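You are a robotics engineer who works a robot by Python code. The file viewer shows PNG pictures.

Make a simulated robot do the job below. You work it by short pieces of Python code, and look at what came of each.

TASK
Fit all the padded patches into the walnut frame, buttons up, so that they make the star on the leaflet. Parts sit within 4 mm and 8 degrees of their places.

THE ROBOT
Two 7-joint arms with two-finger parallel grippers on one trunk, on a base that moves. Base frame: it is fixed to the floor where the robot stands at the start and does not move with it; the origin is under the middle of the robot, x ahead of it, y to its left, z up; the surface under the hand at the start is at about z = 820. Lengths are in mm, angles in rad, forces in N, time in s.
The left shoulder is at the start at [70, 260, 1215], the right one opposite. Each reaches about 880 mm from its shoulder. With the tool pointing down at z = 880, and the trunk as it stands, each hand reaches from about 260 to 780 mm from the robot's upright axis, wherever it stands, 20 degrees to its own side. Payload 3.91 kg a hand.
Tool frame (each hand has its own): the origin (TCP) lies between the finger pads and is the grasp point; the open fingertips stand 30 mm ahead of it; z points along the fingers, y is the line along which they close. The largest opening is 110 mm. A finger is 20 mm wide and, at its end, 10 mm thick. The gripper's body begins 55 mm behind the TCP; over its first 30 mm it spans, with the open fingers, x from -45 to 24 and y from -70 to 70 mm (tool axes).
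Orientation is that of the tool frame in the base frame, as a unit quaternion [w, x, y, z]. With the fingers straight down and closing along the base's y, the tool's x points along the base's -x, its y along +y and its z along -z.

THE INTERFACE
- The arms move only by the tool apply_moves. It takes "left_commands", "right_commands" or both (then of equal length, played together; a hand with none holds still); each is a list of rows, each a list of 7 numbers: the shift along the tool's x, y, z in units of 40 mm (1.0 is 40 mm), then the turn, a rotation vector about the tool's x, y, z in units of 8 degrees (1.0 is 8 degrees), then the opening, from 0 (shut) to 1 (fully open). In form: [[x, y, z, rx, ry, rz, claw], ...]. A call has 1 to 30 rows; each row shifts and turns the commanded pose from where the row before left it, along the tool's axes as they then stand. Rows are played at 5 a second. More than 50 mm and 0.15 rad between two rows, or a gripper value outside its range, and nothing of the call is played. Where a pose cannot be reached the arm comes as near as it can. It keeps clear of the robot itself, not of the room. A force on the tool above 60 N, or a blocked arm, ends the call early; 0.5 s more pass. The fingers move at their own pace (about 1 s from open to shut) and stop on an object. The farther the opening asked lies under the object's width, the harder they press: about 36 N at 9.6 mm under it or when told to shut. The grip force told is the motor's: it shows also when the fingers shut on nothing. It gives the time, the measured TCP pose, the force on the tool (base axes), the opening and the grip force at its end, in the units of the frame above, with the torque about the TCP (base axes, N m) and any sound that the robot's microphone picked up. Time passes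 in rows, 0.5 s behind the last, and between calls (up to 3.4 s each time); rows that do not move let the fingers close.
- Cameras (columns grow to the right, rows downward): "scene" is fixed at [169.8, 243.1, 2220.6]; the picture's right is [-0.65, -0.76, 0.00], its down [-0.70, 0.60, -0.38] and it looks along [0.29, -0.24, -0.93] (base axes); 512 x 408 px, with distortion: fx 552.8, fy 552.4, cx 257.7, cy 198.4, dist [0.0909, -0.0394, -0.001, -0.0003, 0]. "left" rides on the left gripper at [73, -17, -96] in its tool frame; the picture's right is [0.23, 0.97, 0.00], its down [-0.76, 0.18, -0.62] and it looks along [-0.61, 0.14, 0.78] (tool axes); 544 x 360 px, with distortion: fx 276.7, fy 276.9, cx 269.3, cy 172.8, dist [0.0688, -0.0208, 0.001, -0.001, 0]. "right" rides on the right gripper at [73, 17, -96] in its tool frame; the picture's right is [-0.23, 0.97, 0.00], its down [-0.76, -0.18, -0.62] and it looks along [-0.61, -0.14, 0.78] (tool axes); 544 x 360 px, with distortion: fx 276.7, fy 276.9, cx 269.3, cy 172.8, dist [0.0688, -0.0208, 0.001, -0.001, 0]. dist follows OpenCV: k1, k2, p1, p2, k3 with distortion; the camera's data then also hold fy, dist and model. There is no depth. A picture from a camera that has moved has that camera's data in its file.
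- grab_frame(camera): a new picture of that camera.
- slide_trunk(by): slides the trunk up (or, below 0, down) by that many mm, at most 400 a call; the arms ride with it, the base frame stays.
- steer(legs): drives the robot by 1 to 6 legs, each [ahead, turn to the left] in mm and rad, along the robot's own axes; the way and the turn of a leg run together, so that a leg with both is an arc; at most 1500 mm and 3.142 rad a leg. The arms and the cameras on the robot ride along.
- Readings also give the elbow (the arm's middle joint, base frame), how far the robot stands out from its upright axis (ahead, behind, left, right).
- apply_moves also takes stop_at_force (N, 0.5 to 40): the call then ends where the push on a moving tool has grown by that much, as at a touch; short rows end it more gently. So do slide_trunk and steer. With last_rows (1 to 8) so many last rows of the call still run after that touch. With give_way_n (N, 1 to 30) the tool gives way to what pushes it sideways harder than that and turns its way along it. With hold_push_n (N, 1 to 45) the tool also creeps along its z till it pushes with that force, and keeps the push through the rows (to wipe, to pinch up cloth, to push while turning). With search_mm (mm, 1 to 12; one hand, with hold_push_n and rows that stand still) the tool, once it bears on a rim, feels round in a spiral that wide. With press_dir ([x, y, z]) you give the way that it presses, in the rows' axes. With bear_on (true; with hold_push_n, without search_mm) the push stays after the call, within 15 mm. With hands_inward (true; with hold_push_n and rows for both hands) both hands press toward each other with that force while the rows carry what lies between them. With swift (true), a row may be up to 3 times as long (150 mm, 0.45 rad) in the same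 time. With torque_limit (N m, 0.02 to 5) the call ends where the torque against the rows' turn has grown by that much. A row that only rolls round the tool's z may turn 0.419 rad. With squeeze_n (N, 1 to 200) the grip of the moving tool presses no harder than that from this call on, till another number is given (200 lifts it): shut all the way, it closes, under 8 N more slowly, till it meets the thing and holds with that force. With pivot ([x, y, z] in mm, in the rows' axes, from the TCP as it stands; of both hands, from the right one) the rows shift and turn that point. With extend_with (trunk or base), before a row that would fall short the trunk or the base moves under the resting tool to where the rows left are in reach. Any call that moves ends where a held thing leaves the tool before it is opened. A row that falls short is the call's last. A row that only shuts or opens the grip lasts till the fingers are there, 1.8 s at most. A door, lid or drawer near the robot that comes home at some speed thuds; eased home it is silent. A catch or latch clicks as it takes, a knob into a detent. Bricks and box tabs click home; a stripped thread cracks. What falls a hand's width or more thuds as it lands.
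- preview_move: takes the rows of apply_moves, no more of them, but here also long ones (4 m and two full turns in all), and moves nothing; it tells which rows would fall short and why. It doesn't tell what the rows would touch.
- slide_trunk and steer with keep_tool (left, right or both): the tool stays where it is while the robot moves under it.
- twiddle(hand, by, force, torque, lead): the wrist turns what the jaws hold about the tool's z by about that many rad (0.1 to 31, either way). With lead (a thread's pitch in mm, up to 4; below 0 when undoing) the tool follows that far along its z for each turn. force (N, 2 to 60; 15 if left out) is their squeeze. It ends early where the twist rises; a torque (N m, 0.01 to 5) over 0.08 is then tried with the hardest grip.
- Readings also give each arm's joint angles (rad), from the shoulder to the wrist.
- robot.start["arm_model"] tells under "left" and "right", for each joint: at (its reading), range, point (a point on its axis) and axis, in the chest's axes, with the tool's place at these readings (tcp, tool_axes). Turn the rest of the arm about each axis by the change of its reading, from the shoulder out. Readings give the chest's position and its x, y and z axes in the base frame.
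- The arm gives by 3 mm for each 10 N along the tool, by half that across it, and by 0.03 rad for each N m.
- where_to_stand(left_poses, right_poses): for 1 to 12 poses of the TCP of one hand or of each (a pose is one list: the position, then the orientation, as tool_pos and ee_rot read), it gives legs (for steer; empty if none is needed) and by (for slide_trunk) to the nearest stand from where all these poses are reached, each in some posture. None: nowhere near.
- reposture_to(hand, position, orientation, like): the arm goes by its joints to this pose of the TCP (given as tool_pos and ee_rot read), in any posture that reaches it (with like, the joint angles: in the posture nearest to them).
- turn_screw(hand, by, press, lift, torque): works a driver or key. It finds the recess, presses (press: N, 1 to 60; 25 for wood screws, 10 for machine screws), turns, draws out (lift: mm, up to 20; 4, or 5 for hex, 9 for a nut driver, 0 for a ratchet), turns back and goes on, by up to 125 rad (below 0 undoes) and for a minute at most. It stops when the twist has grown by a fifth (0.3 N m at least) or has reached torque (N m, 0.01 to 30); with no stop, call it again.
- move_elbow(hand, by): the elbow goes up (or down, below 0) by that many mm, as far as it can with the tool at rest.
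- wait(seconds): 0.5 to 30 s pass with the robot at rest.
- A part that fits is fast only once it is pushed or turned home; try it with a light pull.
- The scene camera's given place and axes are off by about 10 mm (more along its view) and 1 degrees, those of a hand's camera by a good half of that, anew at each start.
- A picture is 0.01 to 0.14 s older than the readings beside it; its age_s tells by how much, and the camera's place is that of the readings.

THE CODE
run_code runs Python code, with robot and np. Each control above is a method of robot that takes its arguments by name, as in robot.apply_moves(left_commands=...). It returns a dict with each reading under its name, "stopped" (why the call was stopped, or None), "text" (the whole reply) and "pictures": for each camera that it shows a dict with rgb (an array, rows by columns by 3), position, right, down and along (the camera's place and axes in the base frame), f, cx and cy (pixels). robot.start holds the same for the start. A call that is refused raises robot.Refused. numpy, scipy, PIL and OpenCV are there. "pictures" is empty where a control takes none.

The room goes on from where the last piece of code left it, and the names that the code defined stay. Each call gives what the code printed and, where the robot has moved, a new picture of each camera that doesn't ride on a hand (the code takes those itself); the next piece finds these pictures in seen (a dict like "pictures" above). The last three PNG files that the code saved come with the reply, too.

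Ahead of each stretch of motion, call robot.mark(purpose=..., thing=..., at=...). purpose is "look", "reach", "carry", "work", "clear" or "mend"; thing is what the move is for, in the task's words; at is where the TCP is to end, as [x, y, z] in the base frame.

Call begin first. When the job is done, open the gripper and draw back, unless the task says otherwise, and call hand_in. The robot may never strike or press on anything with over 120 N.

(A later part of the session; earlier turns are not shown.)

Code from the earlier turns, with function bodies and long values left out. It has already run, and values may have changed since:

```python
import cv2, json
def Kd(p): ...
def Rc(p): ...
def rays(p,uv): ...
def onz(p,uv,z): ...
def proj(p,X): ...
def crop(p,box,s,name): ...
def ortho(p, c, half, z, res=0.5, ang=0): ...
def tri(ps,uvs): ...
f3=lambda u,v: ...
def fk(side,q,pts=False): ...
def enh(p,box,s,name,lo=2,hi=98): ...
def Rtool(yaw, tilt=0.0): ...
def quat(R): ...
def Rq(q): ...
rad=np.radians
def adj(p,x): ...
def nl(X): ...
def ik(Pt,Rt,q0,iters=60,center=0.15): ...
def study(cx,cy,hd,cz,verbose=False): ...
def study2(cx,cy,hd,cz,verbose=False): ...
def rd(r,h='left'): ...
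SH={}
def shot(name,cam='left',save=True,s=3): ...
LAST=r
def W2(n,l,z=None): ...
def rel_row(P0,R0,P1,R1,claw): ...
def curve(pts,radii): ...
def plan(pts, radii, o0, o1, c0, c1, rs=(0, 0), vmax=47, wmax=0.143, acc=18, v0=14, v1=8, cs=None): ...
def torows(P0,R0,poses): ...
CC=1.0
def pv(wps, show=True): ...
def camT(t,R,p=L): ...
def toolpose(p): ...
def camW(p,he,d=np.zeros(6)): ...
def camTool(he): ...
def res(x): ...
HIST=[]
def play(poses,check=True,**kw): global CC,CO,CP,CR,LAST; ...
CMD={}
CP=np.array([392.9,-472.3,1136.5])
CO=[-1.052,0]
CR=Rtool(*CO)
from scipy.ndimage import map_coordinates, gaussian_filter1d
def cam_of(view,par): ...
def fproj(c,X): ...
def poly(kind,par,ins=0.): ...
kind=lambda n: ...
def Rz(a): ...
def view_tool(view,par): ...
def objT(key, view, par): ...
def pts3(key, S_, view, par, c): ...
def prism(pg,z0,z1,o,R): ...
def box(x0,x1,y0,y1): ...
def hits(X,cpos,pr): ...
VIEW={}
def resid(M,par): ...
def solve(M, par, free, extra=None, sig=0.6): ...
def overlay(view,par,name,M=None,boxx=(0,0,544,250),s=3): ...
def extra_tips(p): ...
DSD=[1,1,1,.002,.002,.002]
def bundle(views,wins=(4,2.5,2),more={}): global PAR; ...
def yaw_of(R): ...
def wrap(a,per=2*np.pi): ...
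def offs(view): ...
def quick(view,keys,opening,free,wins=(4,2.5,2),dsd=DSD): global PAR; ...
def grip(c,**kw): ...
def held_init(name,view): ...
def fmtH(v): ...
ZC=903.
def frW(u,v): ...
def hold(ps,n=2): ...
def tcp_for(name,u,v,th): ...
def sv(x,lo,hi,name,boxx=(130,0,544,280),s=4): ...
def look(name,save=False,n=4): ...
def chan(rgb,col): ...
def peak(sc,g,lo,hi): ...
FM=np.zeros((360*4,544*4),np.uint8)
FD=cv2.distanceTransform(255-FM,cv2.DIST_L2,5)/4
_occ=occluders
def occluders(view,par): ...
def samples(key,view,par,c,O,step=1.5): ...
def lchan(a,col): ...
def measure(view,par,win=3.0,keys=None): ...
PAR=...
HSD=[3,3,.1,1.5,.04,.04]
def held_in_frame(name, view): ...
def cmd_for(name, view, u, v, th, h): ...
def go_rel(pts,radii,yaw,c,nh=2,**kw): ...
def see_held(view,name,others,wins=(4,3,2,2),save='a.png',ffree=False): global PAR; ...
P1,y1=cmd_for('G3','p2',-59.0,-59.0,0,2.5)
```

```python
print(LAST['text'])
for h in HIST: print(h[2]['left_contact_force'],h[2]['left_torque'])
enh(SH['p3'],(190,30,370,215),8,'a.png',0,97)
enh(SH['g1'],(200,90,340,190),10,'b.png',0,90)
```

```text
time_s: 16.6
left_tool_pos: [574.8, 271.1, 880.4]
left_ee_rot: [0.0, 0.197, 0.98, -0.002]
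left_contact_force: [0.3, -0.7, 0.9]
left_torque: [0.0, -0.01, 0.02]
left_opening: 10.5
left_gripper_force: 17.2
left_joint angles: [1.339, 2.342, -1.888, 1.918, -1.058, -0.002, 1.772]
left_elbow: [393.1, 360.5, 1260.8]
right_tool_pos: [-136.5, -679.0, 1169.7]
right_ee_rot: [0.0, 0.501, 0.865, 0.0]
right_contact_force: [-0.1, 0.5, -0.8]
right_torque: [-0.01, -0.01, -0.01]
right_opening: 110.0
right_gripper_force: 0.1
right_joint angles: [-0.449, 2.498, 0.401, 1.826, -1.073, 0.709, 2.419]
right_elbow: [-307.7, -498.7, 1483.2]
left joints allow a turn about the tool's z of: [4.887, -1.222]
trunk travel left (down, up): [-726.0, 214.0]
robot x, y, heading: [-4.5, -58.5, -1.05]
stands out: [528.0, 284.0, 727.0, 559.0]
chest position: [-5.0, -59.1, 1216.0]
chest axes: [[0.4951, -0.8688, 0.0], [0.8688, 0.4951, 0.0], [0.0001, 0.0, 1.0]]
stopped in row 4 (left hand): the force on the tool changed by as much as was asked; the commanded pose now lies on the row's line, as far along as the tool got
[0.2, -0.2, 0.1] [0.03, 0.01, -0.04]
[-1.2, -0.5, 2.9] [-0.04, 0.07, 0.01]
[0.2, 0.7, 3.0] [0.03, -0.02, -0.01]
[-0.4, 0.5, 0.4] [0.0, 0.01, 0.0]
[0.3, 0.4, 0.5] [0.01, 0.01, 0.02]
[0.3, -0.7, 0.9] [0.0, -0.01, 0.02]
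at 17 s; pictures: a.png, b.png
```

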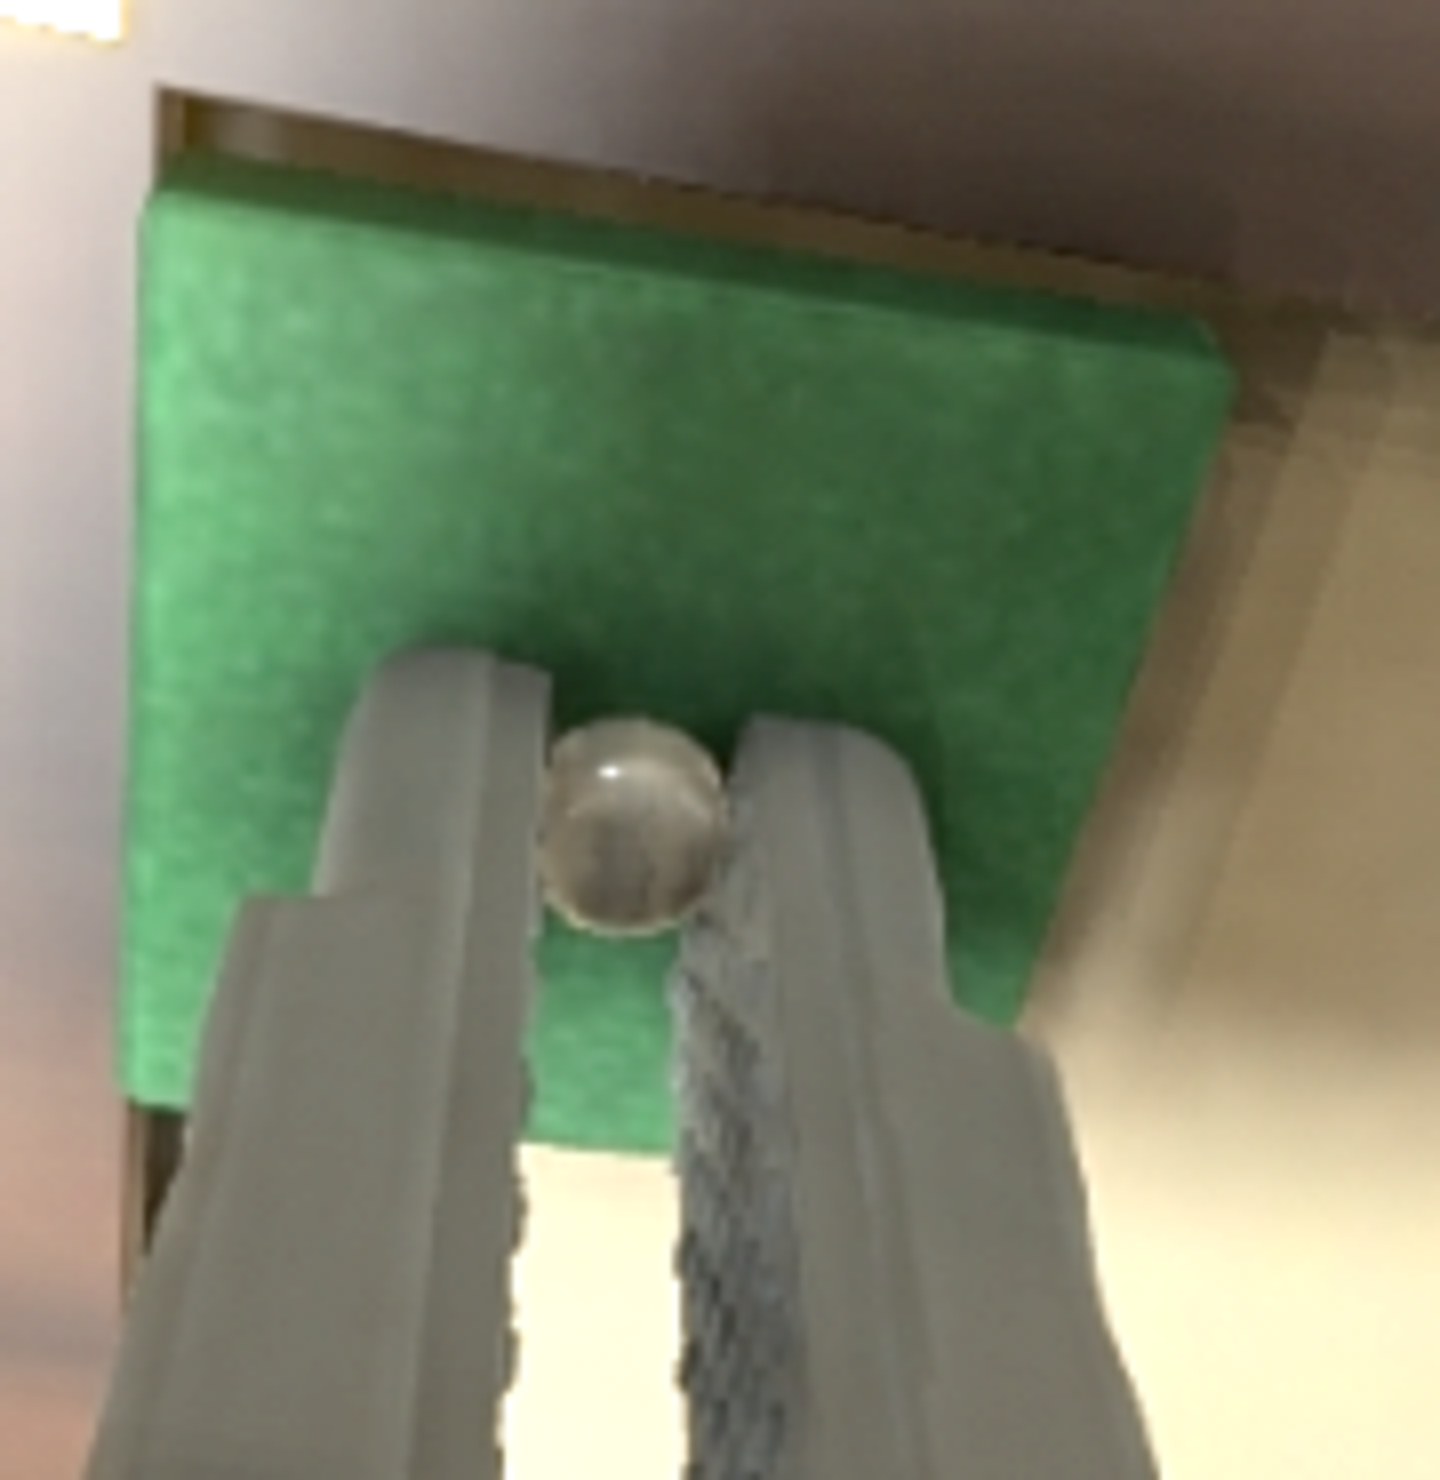

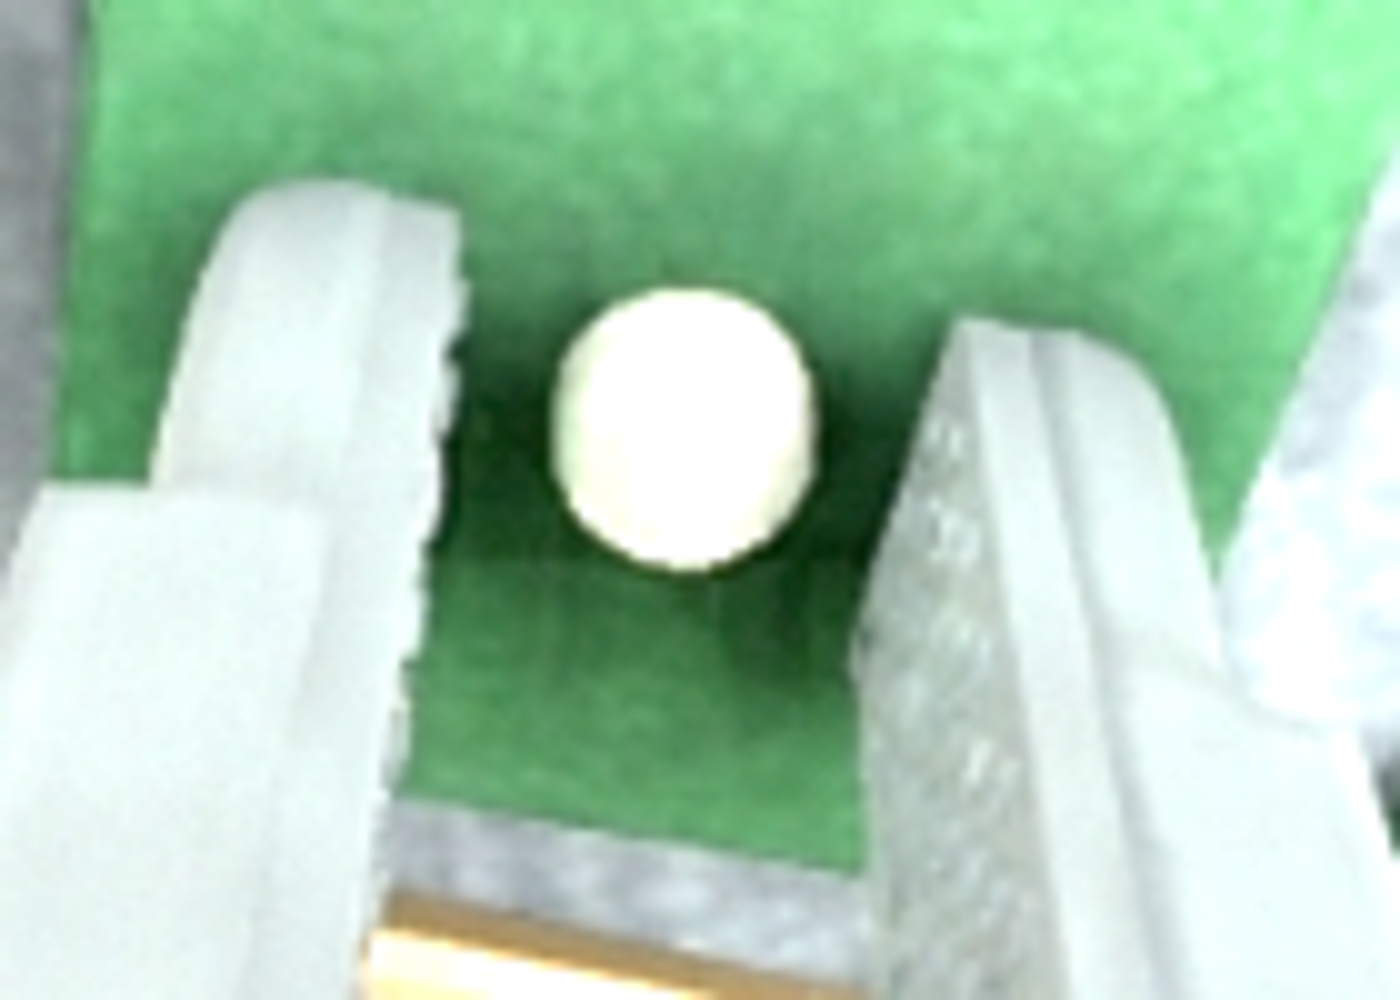

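```python
CP=CP+[0,0,4.3]; CMD['p3']=(CP.copy(),CR.copy(),10.5)
P1,y1=cmd_for('G3','p3',-57.8,-57.3,0,2.0)
ps=[(np.r_[P1[:2],CP[2]],list(CO),0)]+[(np.r_[P1[:2],z],list(CO),0) for z in np.linspace(CP[2],P1[2],5)[1:]]
r=play(hold(ps),stop_at_force=4)
M=see_held('p4','G3',[])
```

```text
t 18.2 rows 7 stop None cmd [575.84 270.88 876.04] err [1.46 0.82 0.26] rot_err(mrad) [-2.36 -1.56  3.02] F [-0.2, -0.5, -0.8] open 10.5 grip 16.7 q [1.346, 2.335, -1.906, 1.901, -1.049, -0.005, 1.763]
p4 rms 0.22 H [ -1.38   0.05   2.92 -34.32  -3.27  -0.55] | in frame [-57.49 -56.91] th -0.10 h 1.81 [ 0.23 -0.25  3.38  3.87] | d [-0.05 -0.51  0.57 -1.02  0.35  1.98] offs [ 1.24  0.58 -0.29]
at 18 s; pictures: scene, a.png
```

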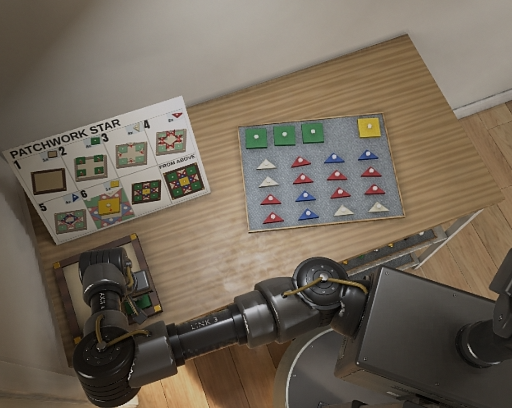

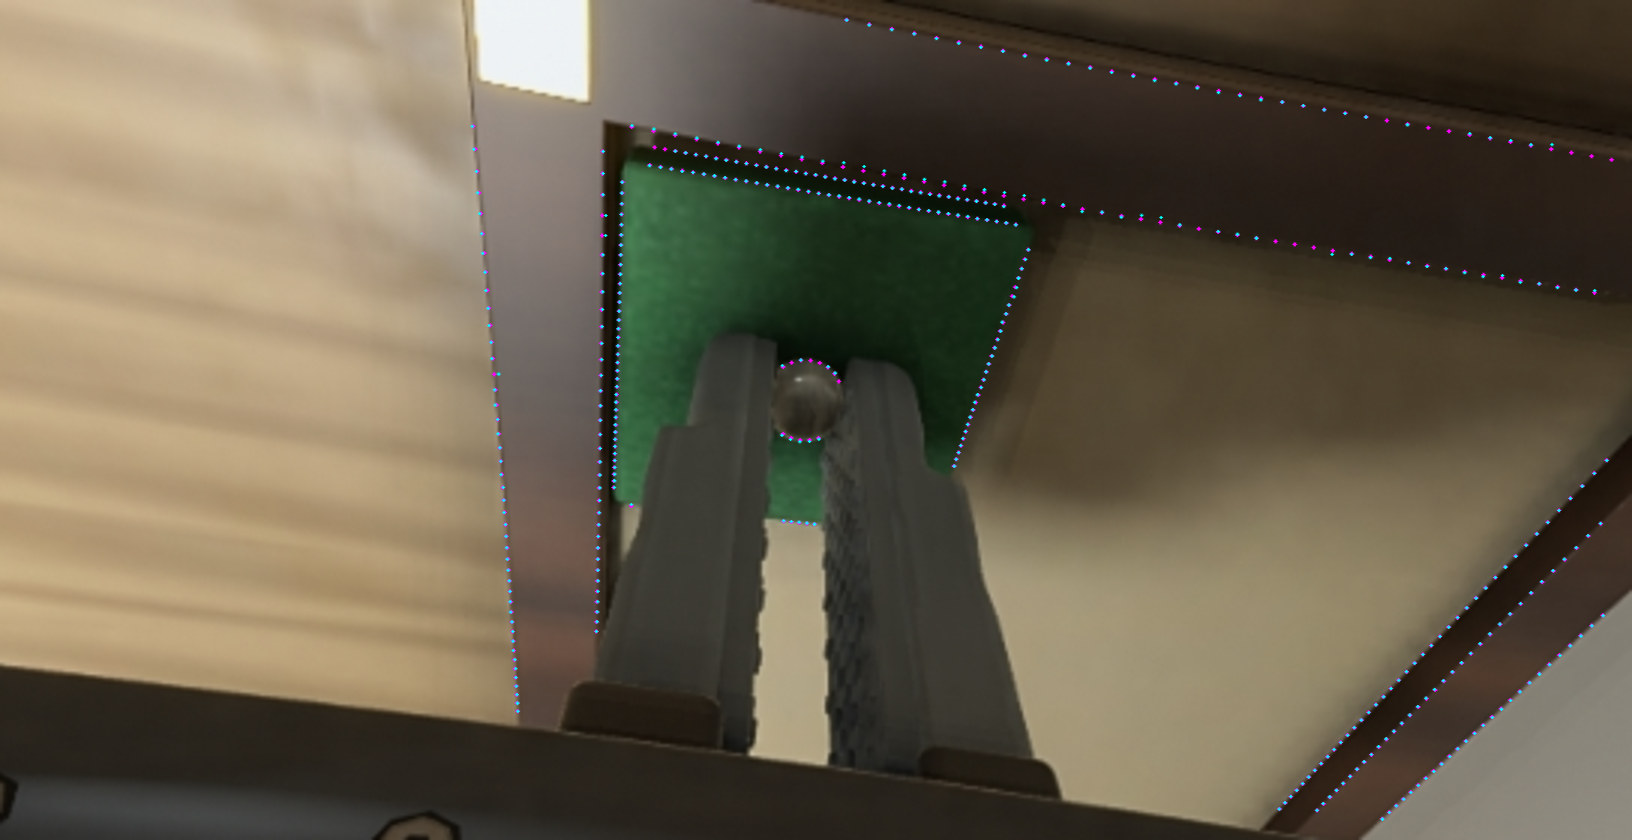

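```python
def line(P1,n,yaw=None,c=None):
    yaw=CO[0] if yaw is None else CO[0]+wrap(yaw-CO[0])
    return [(CP+(P1-CP)*f,[CO[0]+(yaw-CO[0])*f,CO[1]],CC if c is None else c) for f in np.arange(1,n+1)/n]
P1,y1=cmd_for('G3','p4',-60.2,-60.2,0,1.0)
r=play(hold(line(P1,4,y1)),stop_at_force=4); print(r['left_torque'])
M=see_held('p5','G3',[])
enh(SH['p5'],(190,30,370,215),8,'b.png',0,97)
```

```text
t 19.8 rows 6 stop stopped in row 5 (left hand): the force on the tool changed by as much as was asked; the commanded pose now lies on the row's line, as far along as the tool got cmd [572.18 268.69 875.23] err [2.22 2.71 1.37] rot_err(mrad) [-2.36 -1.57  1.28] F [-0.6, -0.1, 0.5] open 10.5 grip 16.7 q [1.346, 2.342, -1.909, 1.916, -1.047, -0.012, 1.77]
[0.04, 0.0, 0.01]
p5 rms 0.17 H [ -1.17   0.34   2.95 -34.95  -3.35  -0.85] | in frame [-57.2  -58.98] th -0.09 h 0.92 [-0.47 -1.31  2.3   3.15] | d [ 0.62 -1.45  0.79 -1.23 -0.53 -0.78] offs [4.15 0.46 0.26]
at 20 s; pictures: scene, a.png, b.png
```

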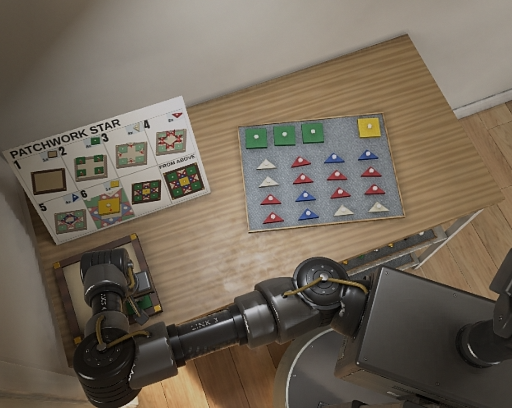

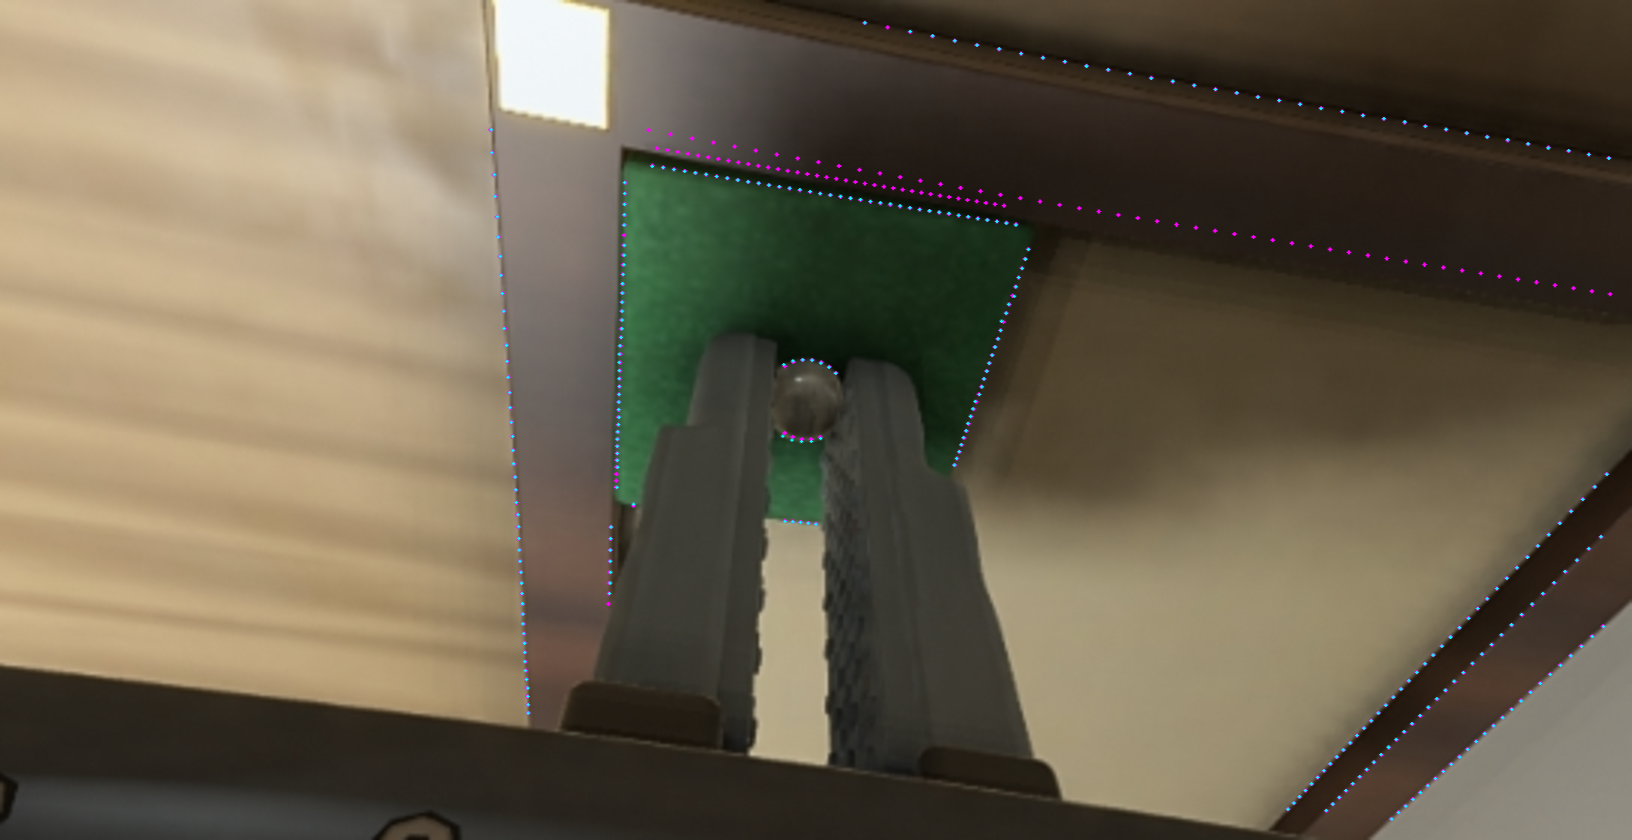

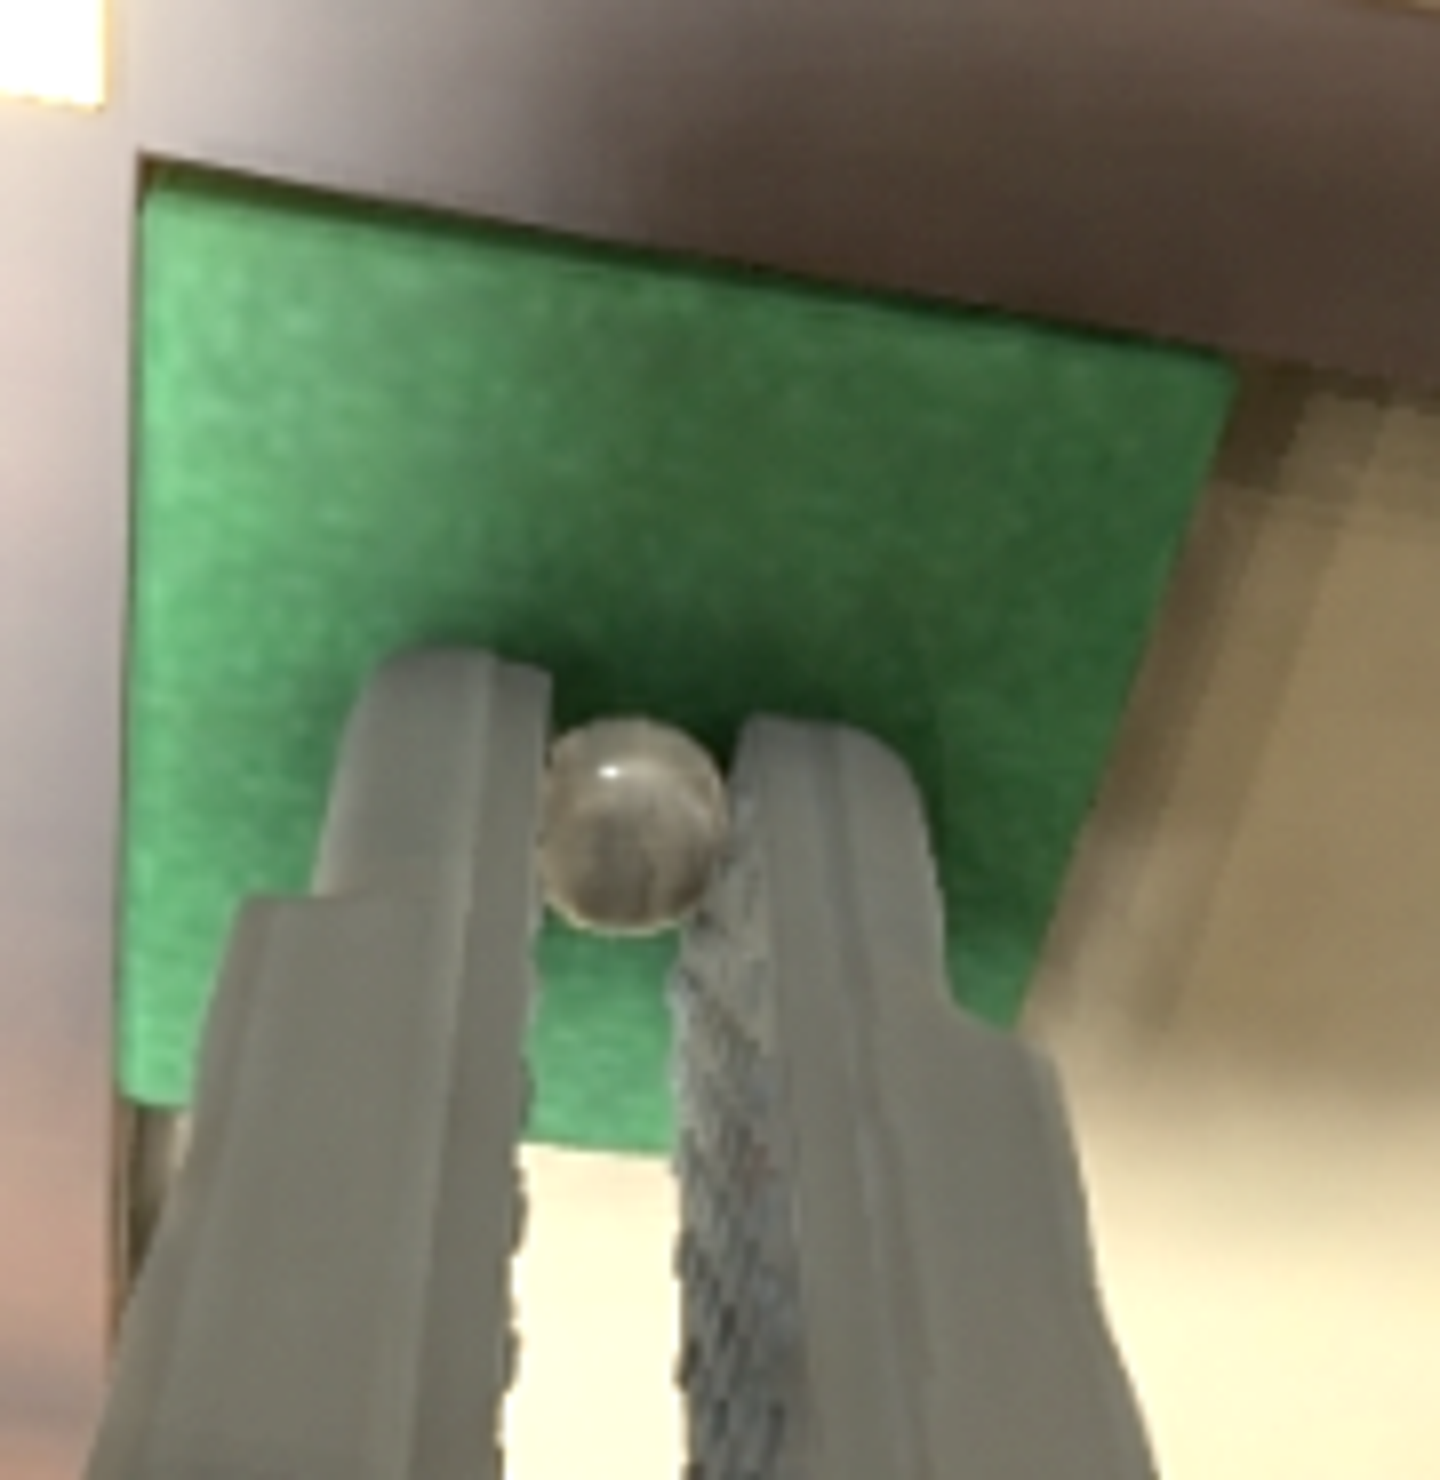

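```python
PAR['fb']=np.array([0.7])
_pts3=pts3
def pts3(key,S_,view,par,c):
    if key!='fr': return _pts3(key,S_,view,par,c)
    o,R=objT(key,view,par); cl=R.T@(c['position']-o); ty=S_[:,0].astype(int); ei=S_[:,1]; fr=S_[:,2]; b=par['fb'][0]
    a=ei*np.pi/2; N=np.c_[np.cos(a),np.sin(a),0*a]; T=np.c_[-N[:,1],N[:,0],0*a]; Z=np.array([0,0,1.])
    h=np.where(ty==2,par['fo'][0]-b,np.where(ty==1,par['fi'][0],par['fi'][0]+b)); z=np.where(ty==1,par['ff'][0],par['fz'][0]-b)
    X=N*h[:,None]+T*((2*fr-1)*90)[:,None]+Z*z[:,None]; No=N*np.where(ty==2,1,-1)[:,None]
    m=np.cross(T,X-cl); m/=np.linalg.norm(m,axis=1)[:,None]; m*=np.sign((m*No).sum(1))[:,None]
    vis=((cl-X)*No).sum(1)>b; m[vis]=(0.6*No+0.8*Z)[vis]; m[ty==1]=0
    return (X+b*m)@R.T+o,T@R.T
def profiles(view,par,key,win,c,O):
    rgb=SH[view].get('f32',SH[view]['rgb']).astype(float); g=np.arange(-win-3,win+3.01,0.25); D=lambda a:gaussian_filter1d(a,2.2,axis=1,order=1)*4
    S_=samples(key,view,par,c,O)
    if len(S_)<4: return None
    X,T=pts3(key,S_,view,par,c); uv=fproj(c,X); tv=fproj(c,X+T*0.5)-uv; tv/=np.linalg.norm(tv,axis=1)[:,None]; nv=np.c_[tv[:,1],-tv[:,0]]
    o,R=objT(key,view,par); N=np.cross(T,R[:,2]); nv*=np.sign(((fproj(c,X+N*0.5)-uv)*nv).sum(1))[:,None]
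    pr=0; ty=S_[:,0]
    for dt in (-2,-1,0,1,2):
        w=np.where((ty>=3),0.3,1.0 if key=='fr' else 0.7)[:,None,None]
        Q=uv[:,None]+g[None,:,None]*nv[:,None]+dt*w*tv[:,None]
        pr=pr+np.stack([map_coordinates(rgb[...,k],[Q[...,1],Q[...,0]],order=1,mode='nearest') for k in range(3)],-1)/5
    lum=pr@np.array([.3,.55,.15]); dll=D(np.log(lum+8)); mag=np.linalg.norm(D(pr),axis=-1)/1.7; col=lambda b:b[:,None]
    if key=='fr':
        cl=R.T@(c['position']-o); d=cl[0]*np.cos(S_[:,1]*np.pi/2)+cl[1]*np.sin(S_[:,1]*np.pi/2); fi=par['fi'][0]; dw=D(chan(pr,'W'))
        s1=np.where(col(ty==2),np.where(col(d>par['fo'][0]),dw/0.006,np.maximum(dw/0.012,dll/0.1)),np.maximum(-dw/0.008,-dll/0.2))
        s1=np.where(col(ty==1),-dll/0.1,s1); s1=np.where(col((ty==0)&(d<fi)),np.maximum(-dw/0.008,dll/0.1),s1)
        s1[(ty==0)&(d<fi)&(d>fi-20)]=0
    else:
        k=key[2]
        if k=='C':
            s1=np.where(col(ty==0),np.maximum(-dll/0.03,dll/0.06),np.where(col(ty==1),np.abs(dll)/0.04,np.where(col(ty==2),-dll/0.04,mag/3)))
        else:
            dc=D(chan(pr,k)); s1=np.where(col(ty==0),-D(lchan(pr,k))/3,-dc/0.018)
            s1=np.where(col(ty==2),-dll/0.05,s1); s1=np.where(col(ty>=3),dc/0.018,s1)
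    return S_,X,uv,nv,g,s1,mag
def measure(view,par,win=3.0,keys=None):
    c=cam_of(view,par); O=occluders(view,par); out=[]
    for key in keys or VIEW[view]['keys']:
        q=profiles(view,par,key,win,c,O)
        if q is None: continue
        S_,X,uv,nv,g,s1,mag=q
        o1,v1=peak(s1,g,-win,win); o2,v2=peak(mag,g,o1-0.9,o1+0.9)
        off=np.where(v2>2.0,o2,o1); ok=(v1>1)&((v2>2.0)|(key=='fr'))
        if ok.sum()>=4: out.append((view,key,S_[ok],(uv+off[:,None]*nv)[ok],nv[ok]))
    return out
from scipy.ndimage import maximum_filter1d
def coarse(view,keys,rng=4.0,zs=(-1.5,0,1.5),angs=(0,),center=None,win=14,par=None):
    # best rigid shift of the listed things (world axes), by summed edge evidence
    par=par or PAR; c=cam_of(view,par); O=occluders(view,par); Q=[q for q in (profiles(view,par,k,win,c,O) for k in keys) if q is not None]
    X=np.concatenate([q[1] for q in Q]); uv=np.concatenate([q[2] for q in Q]); nv=np.concatenate([q[3] for q in Q]); g=Q[0][4]
    s=np.concatenate([q[5] for q in Q]).clip(0); s=gaussian_filter1d(s/(s+1.5),2,axis=1)
    J=np.stack([((fproj(c,X+e)-uv)*nv).sum(1) for e in np.eye(3)],1); ce=X.mean(0) if center is None else center
    Ja=((fproj(c,X+0.01*np.cross([0,0,1],X-ce))-uv)*nv).sum(1)/0.01
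    a=np.arange(-rng,rng+.01,0.4); G=np.array([(x,y,z,t) for x in a for y in a for z in zs for t in angs])
    off=G[:,:3]@J.T+G[:,3:]*Ja[None]; idx=np.round((off-g[0])*4).astype(int).clip(0,len(g)-1)
    sc=s[np.arange(len(X))[None],idx].mean(1)-0.002*(G[:,:3]**2).sum(1); b=sc.argmax()
    return G[b],sc[b]
def init_view(view):
    keys=[k for k in VIEW[view]['keys'] if k[0]!='H']; PAR['d:'+view]=np.zeros(6)
    G,sc=coarse(view,keys); PAR['d:'+view][:3]=-G[:3]; return G,sc
def see_held(view,name,others,wins=(3,2.5,2,2),save='a.png',new=True):
    global PAR
    if new: look(view)
    VIEW[view]=dict(keys=['fr','H:'+name]+['F:'+k for k in others],open=11.5); init_view(view)
    h0=PAR['H:'+name].copy()
    for win in wins:
        M=measure(view,PAR,win); PAR,SD,rms=solve(M,PAR,{'d:'+view:(0,DSD),'H:'+name:(h0,HSD)})
    uv,th,h,zc=held_in_frame(name,view)
    print(view,'rms %.2f'%rms,'H',fmtH(PAR['H:'+name]),'| in frame',uv,'th %.2f'%np.degrees(th),'h %.2f'%h,zc,'| d',PAR['d:'+view]*[1,1,1,1e3,1e3,1e3],'offs',offs(view)[0])
    if save: overlay(view,PAR,save,M,(0,0,544,280),3)
    return M
PAR['H:G3']=np.array([-1.38,0.05,rad(2.92),-34.32,rad(-3.2),rad(-0.6)]); PAR['fi']=np.array([90.0])
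M=see_held('p5','G3',[],new=False)
M=bundle(['l1','l2','h1','g1','l0','p1','p2','p3','p4','p5'],(2.5,2,2),{'H:G3':(PAR['H:G3'],[3,3,.1,2,.2,.2]),'fb':(0.8,0.5)})
for v in ['p3','p4','p5']: print(v,held_in_frame('G3',v),view_tool(v,PAR)[0],offs(v)[0])
overlay('p5',PAR,'b.png',M,(130,0,544,280),4)
```

```text
p5 rms 0.22 H [ -1.17   0.34   2.95 -34.95  -3.34  -0.85] | in frame [-59.97 -58.88] th -0.04 h 0.69 [-0.72 -1.55  2.1   2.92] | d [-1.94 -0.41  0.57 -1.67 -0.07  0.08] offs [1.59 1.51 0.03]
rms 0.17348743760599802 n 4590
he [-6.19  3.74  9.95  3.97  1.06  6.19] +- [0.25 0.27 0.36 0.9  0.85 2.29]
sq [59.37] +- [0.15]
H [29.23] +- [0.13]
bo [2.39] +- [0.09]
t [8.31] +- [0.06]
ztray [824.96] +- [0.91]
br [5.82] +- [0.04]
bh [9.28] +- [0.1]
bt [6.08] +- [0.18]
tw [9.44] +- [0.17]
d:l1 [-0.1   1.04 -1.35  2.54  0.41 -1.35] +- [0.76 0.76 0.71 1.38 1.49 1.2 ]
d:l2 [ 1.06  0.04  0.91 -0.5  -1.91  1.16] +- [0.67 0.69 0.71 1.48 1.51 1.16]
d:h1 [-0.93 -0.4   0.21  0.64 -0.47 -0.03] +- [0.54 0.54 0.58 1.22 1.3  1.1 ]
d:g1 [-0.03 -0.67  0.15  2.31  1.84  0.23] +- [0.54 0.54 0.63 1.11 1.28 1.12]
d:l0 [-0.11 -0.27 -0.07  2.14 -0.37 -0.77] +- [0.63 0.69 0.89 1.23 1.6  1.09]
d:p1 [ 1.11  0.72 -1.05 -2.08  0.57 -0.23] +- [0.42 0.45 0.46 1.65 1.17 0.99]
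d:p2 [-0.34 -0.5   0.93 -2.05 -0.38 -0.67] +- [0.42 0.45 0.46 1.69 1.22 1.02]
d:p3 [ 0.32  0.02 -0.01 -2.47  0.18  0.97] +- [0.42 0.45 0.47 1.64 1.23 1.01]
d:p4 [ 0.61 -0.05 -0.12 -0.42  0.46  1.68] +- [0.42 0.44 0.47 1.5  1.24 1.  ]
d:p5 [-1.59  0.07  0.13 -0.92 -0.3  -0.94] +- [0.42 0.45 0.48 1.69 1.28 1.01]
fr [650.33 306.9  -19.73] +- [0.72 0.51 0.14]
fi [90.64] +- [0.34]
fo [107.61] +- [0.4]
fz [837.56] +- [0.81]
ff [829.95] +- [0.83]
H:G3 [ -1.42   0.11   2.92 -34.35  -3.24  -0.67] +- [0.29 0.17 0.15 0.47 0.25 0.13]
fb [-0.35] +- [0.18]
p3 (array([-58.87, -59.27]), np.float64(-0.0023350046307450967), np.float64(7.620495570982371), array([6.03, 5.41, 9.21, 9.83])) [576.13 270.19 880.21] [ 1.56  0.91 -0.84]
p4 (array([-57.95, -57.  ]), np.float64(-0.0010714651294261301), np.float64(2.4716941924248204), array([0.98, 0.39, 3.96, 4.56])) [577.74 271.92 875.06] [ 1.9   1.04 -0.98]
p5 (array([-60.91, -59.34]), np.float64(-0.0013944314938556523), np.float64(2.2423177170792314), array([0.83, 0.18, 3.66, 4.3 ])) [574.12 270.68 874.83] [ 1.94  1.99 -0.4 ]
at 20 s; pictures: a.png, b.png
```

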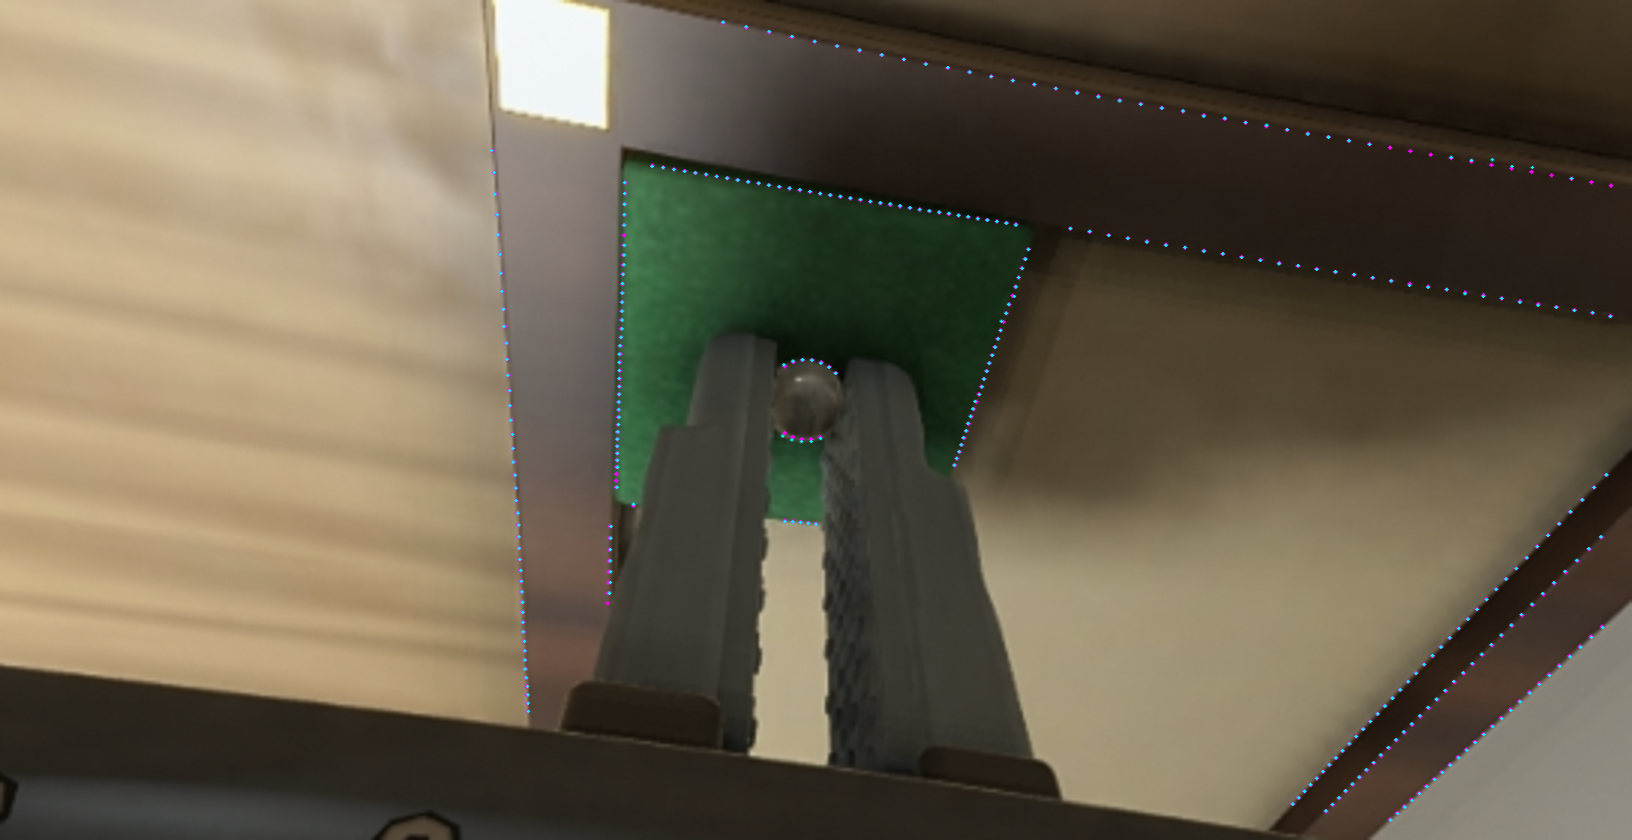

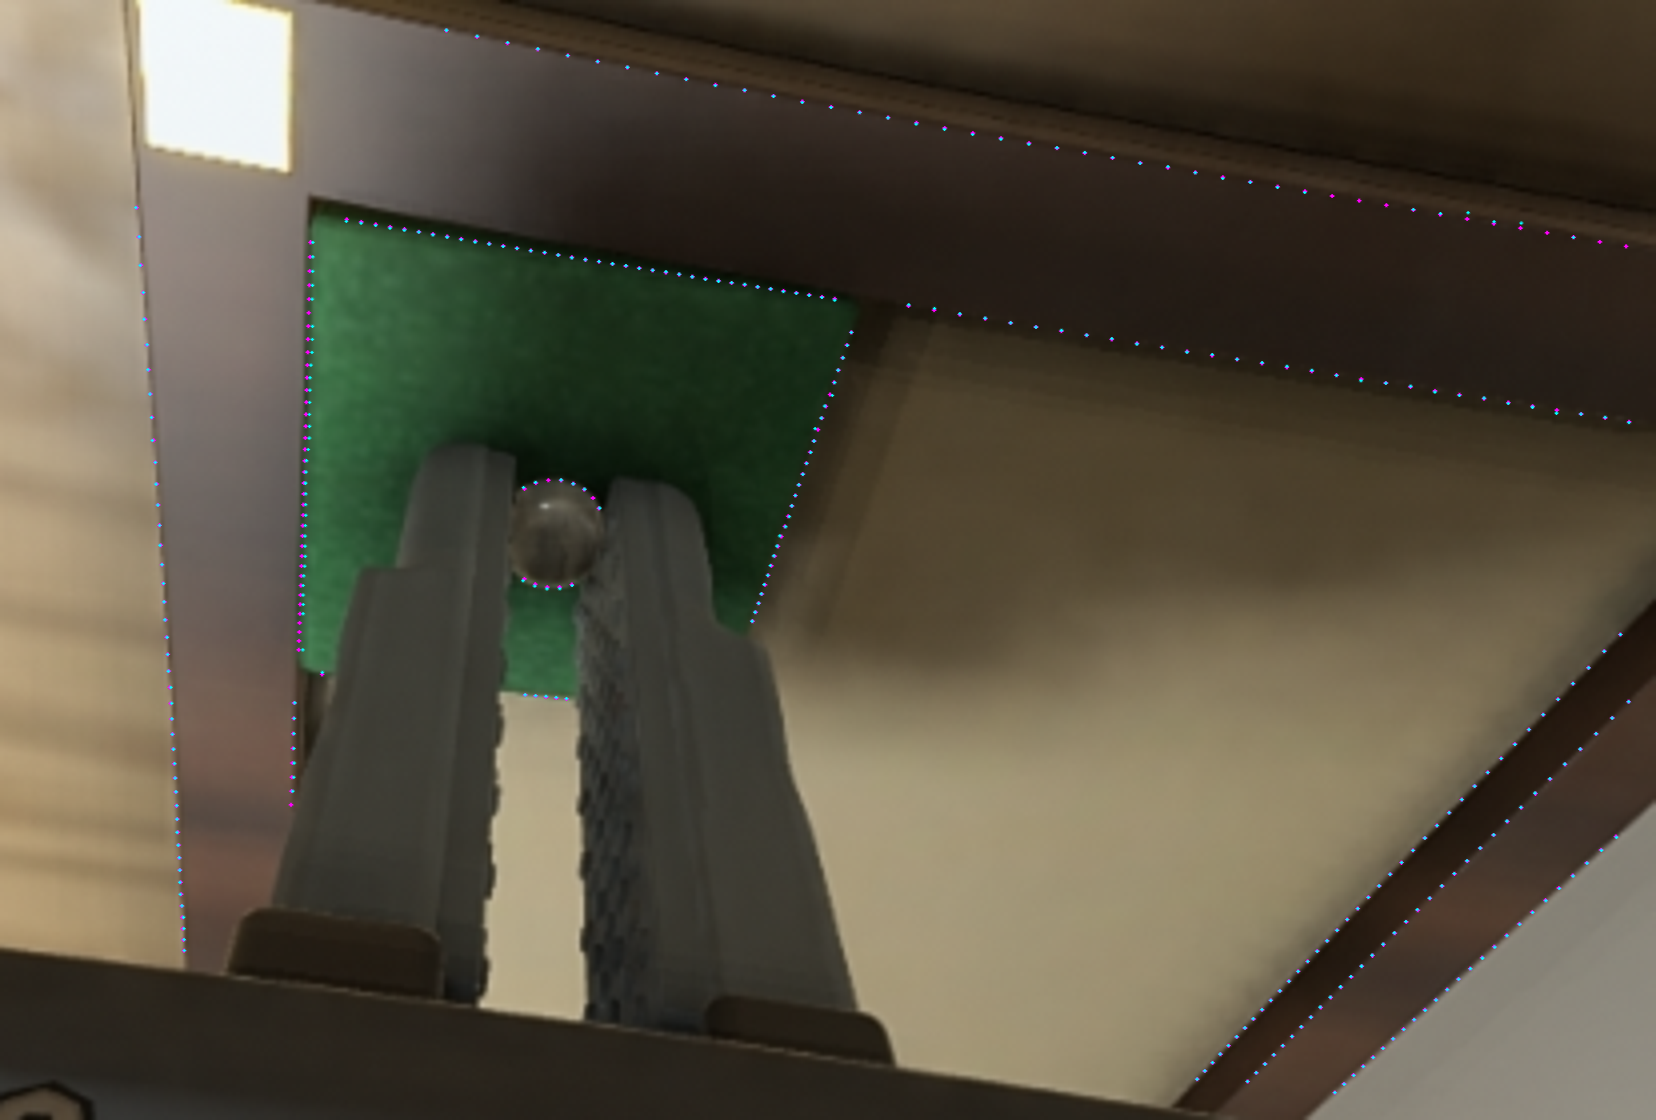

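```python
PAR['fb']=np.array([0.0])
CP=view_tool('p5',PAR)[0]-np.array([1.9,1.04,-0.98]); CMD['p5']=(CP.copy(),CR.copy(),10.5)
P1,y1=cmd_for('G3','p5',-60.7,-60.5,0,0.2)
r=play(hold(line(P1,2,y1),1)); print(r['left_torque'])
M=see_held('p6','G3',[],save='a.png')
robot.mark(purpose='clear',thing='green patch',at=[float(CP[0]),float(CP[1]),ZC])
r=grip(20/110)
look('p7'); PAR['F:G3']=np.array([-60.5,-60.5,0]); VIEW['p7']=dict(keys=['fr','F:G3'],open=20); print(init_view('p7'))
M,SD,rms=quick('p7',['fr','F:G3'],20,{'F:G3':(PAR['F:G3'],[2,2,.05])},wins=(3,2,2)); print(rms,PAR['F:G3']*[1,1,57.3],PAR['d:p7'])
overlay('p7',PAR,'b.png',M,(130,0,544,280),4)
```

```text
t 20.5 rows 3 stop None cmd [572.03 268.47 873.77] err [2.17 2.73 2.63] rot_err(mrad) [ 3.13 -4.71  2.24] F [2.2, 3.2, 5.3] open 10.5 grip 16.4 q [1.346, 2.34, -1.909, 1.922, -1.045, -0.023, 1.775]
[0.21, -0.04, 0.05]
p6 rms 0.24 H [ -1.2    0.41   2.88 -34.9   -3.57  -0.81] | in frame [-60.58 -59.19] th -0.08 h 1.24 [-0.07 -0.9   2.56  3.39] | d [ 0.62  0.15 -0.03 -1.72 -0.77  0.45] offs [2.04 1.84 0.61]
t 21.5 rows 1 stop None cmd [572.03 268.47 873.77] err [2.47 2.53 2.43] rot_err(mrad) [ 7.06 -5.5  -2.08] F [-0.2, 0.0, -0.5] open 20.4 grip 0.0 q [1.344, 2.34, -1.909, 1.923, -1.045, -0.026, 1.777]
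(array([-0. , -0. , -1.5,  0. ]), np.float64(0.5623639833847529))
0.2709103280155976 [-60.26 -59.59   0.21] [ 0.7   0.5   0.23  0.   -0.    0.  ]
at 22 s; pictures: scene, a.png, b.png
```

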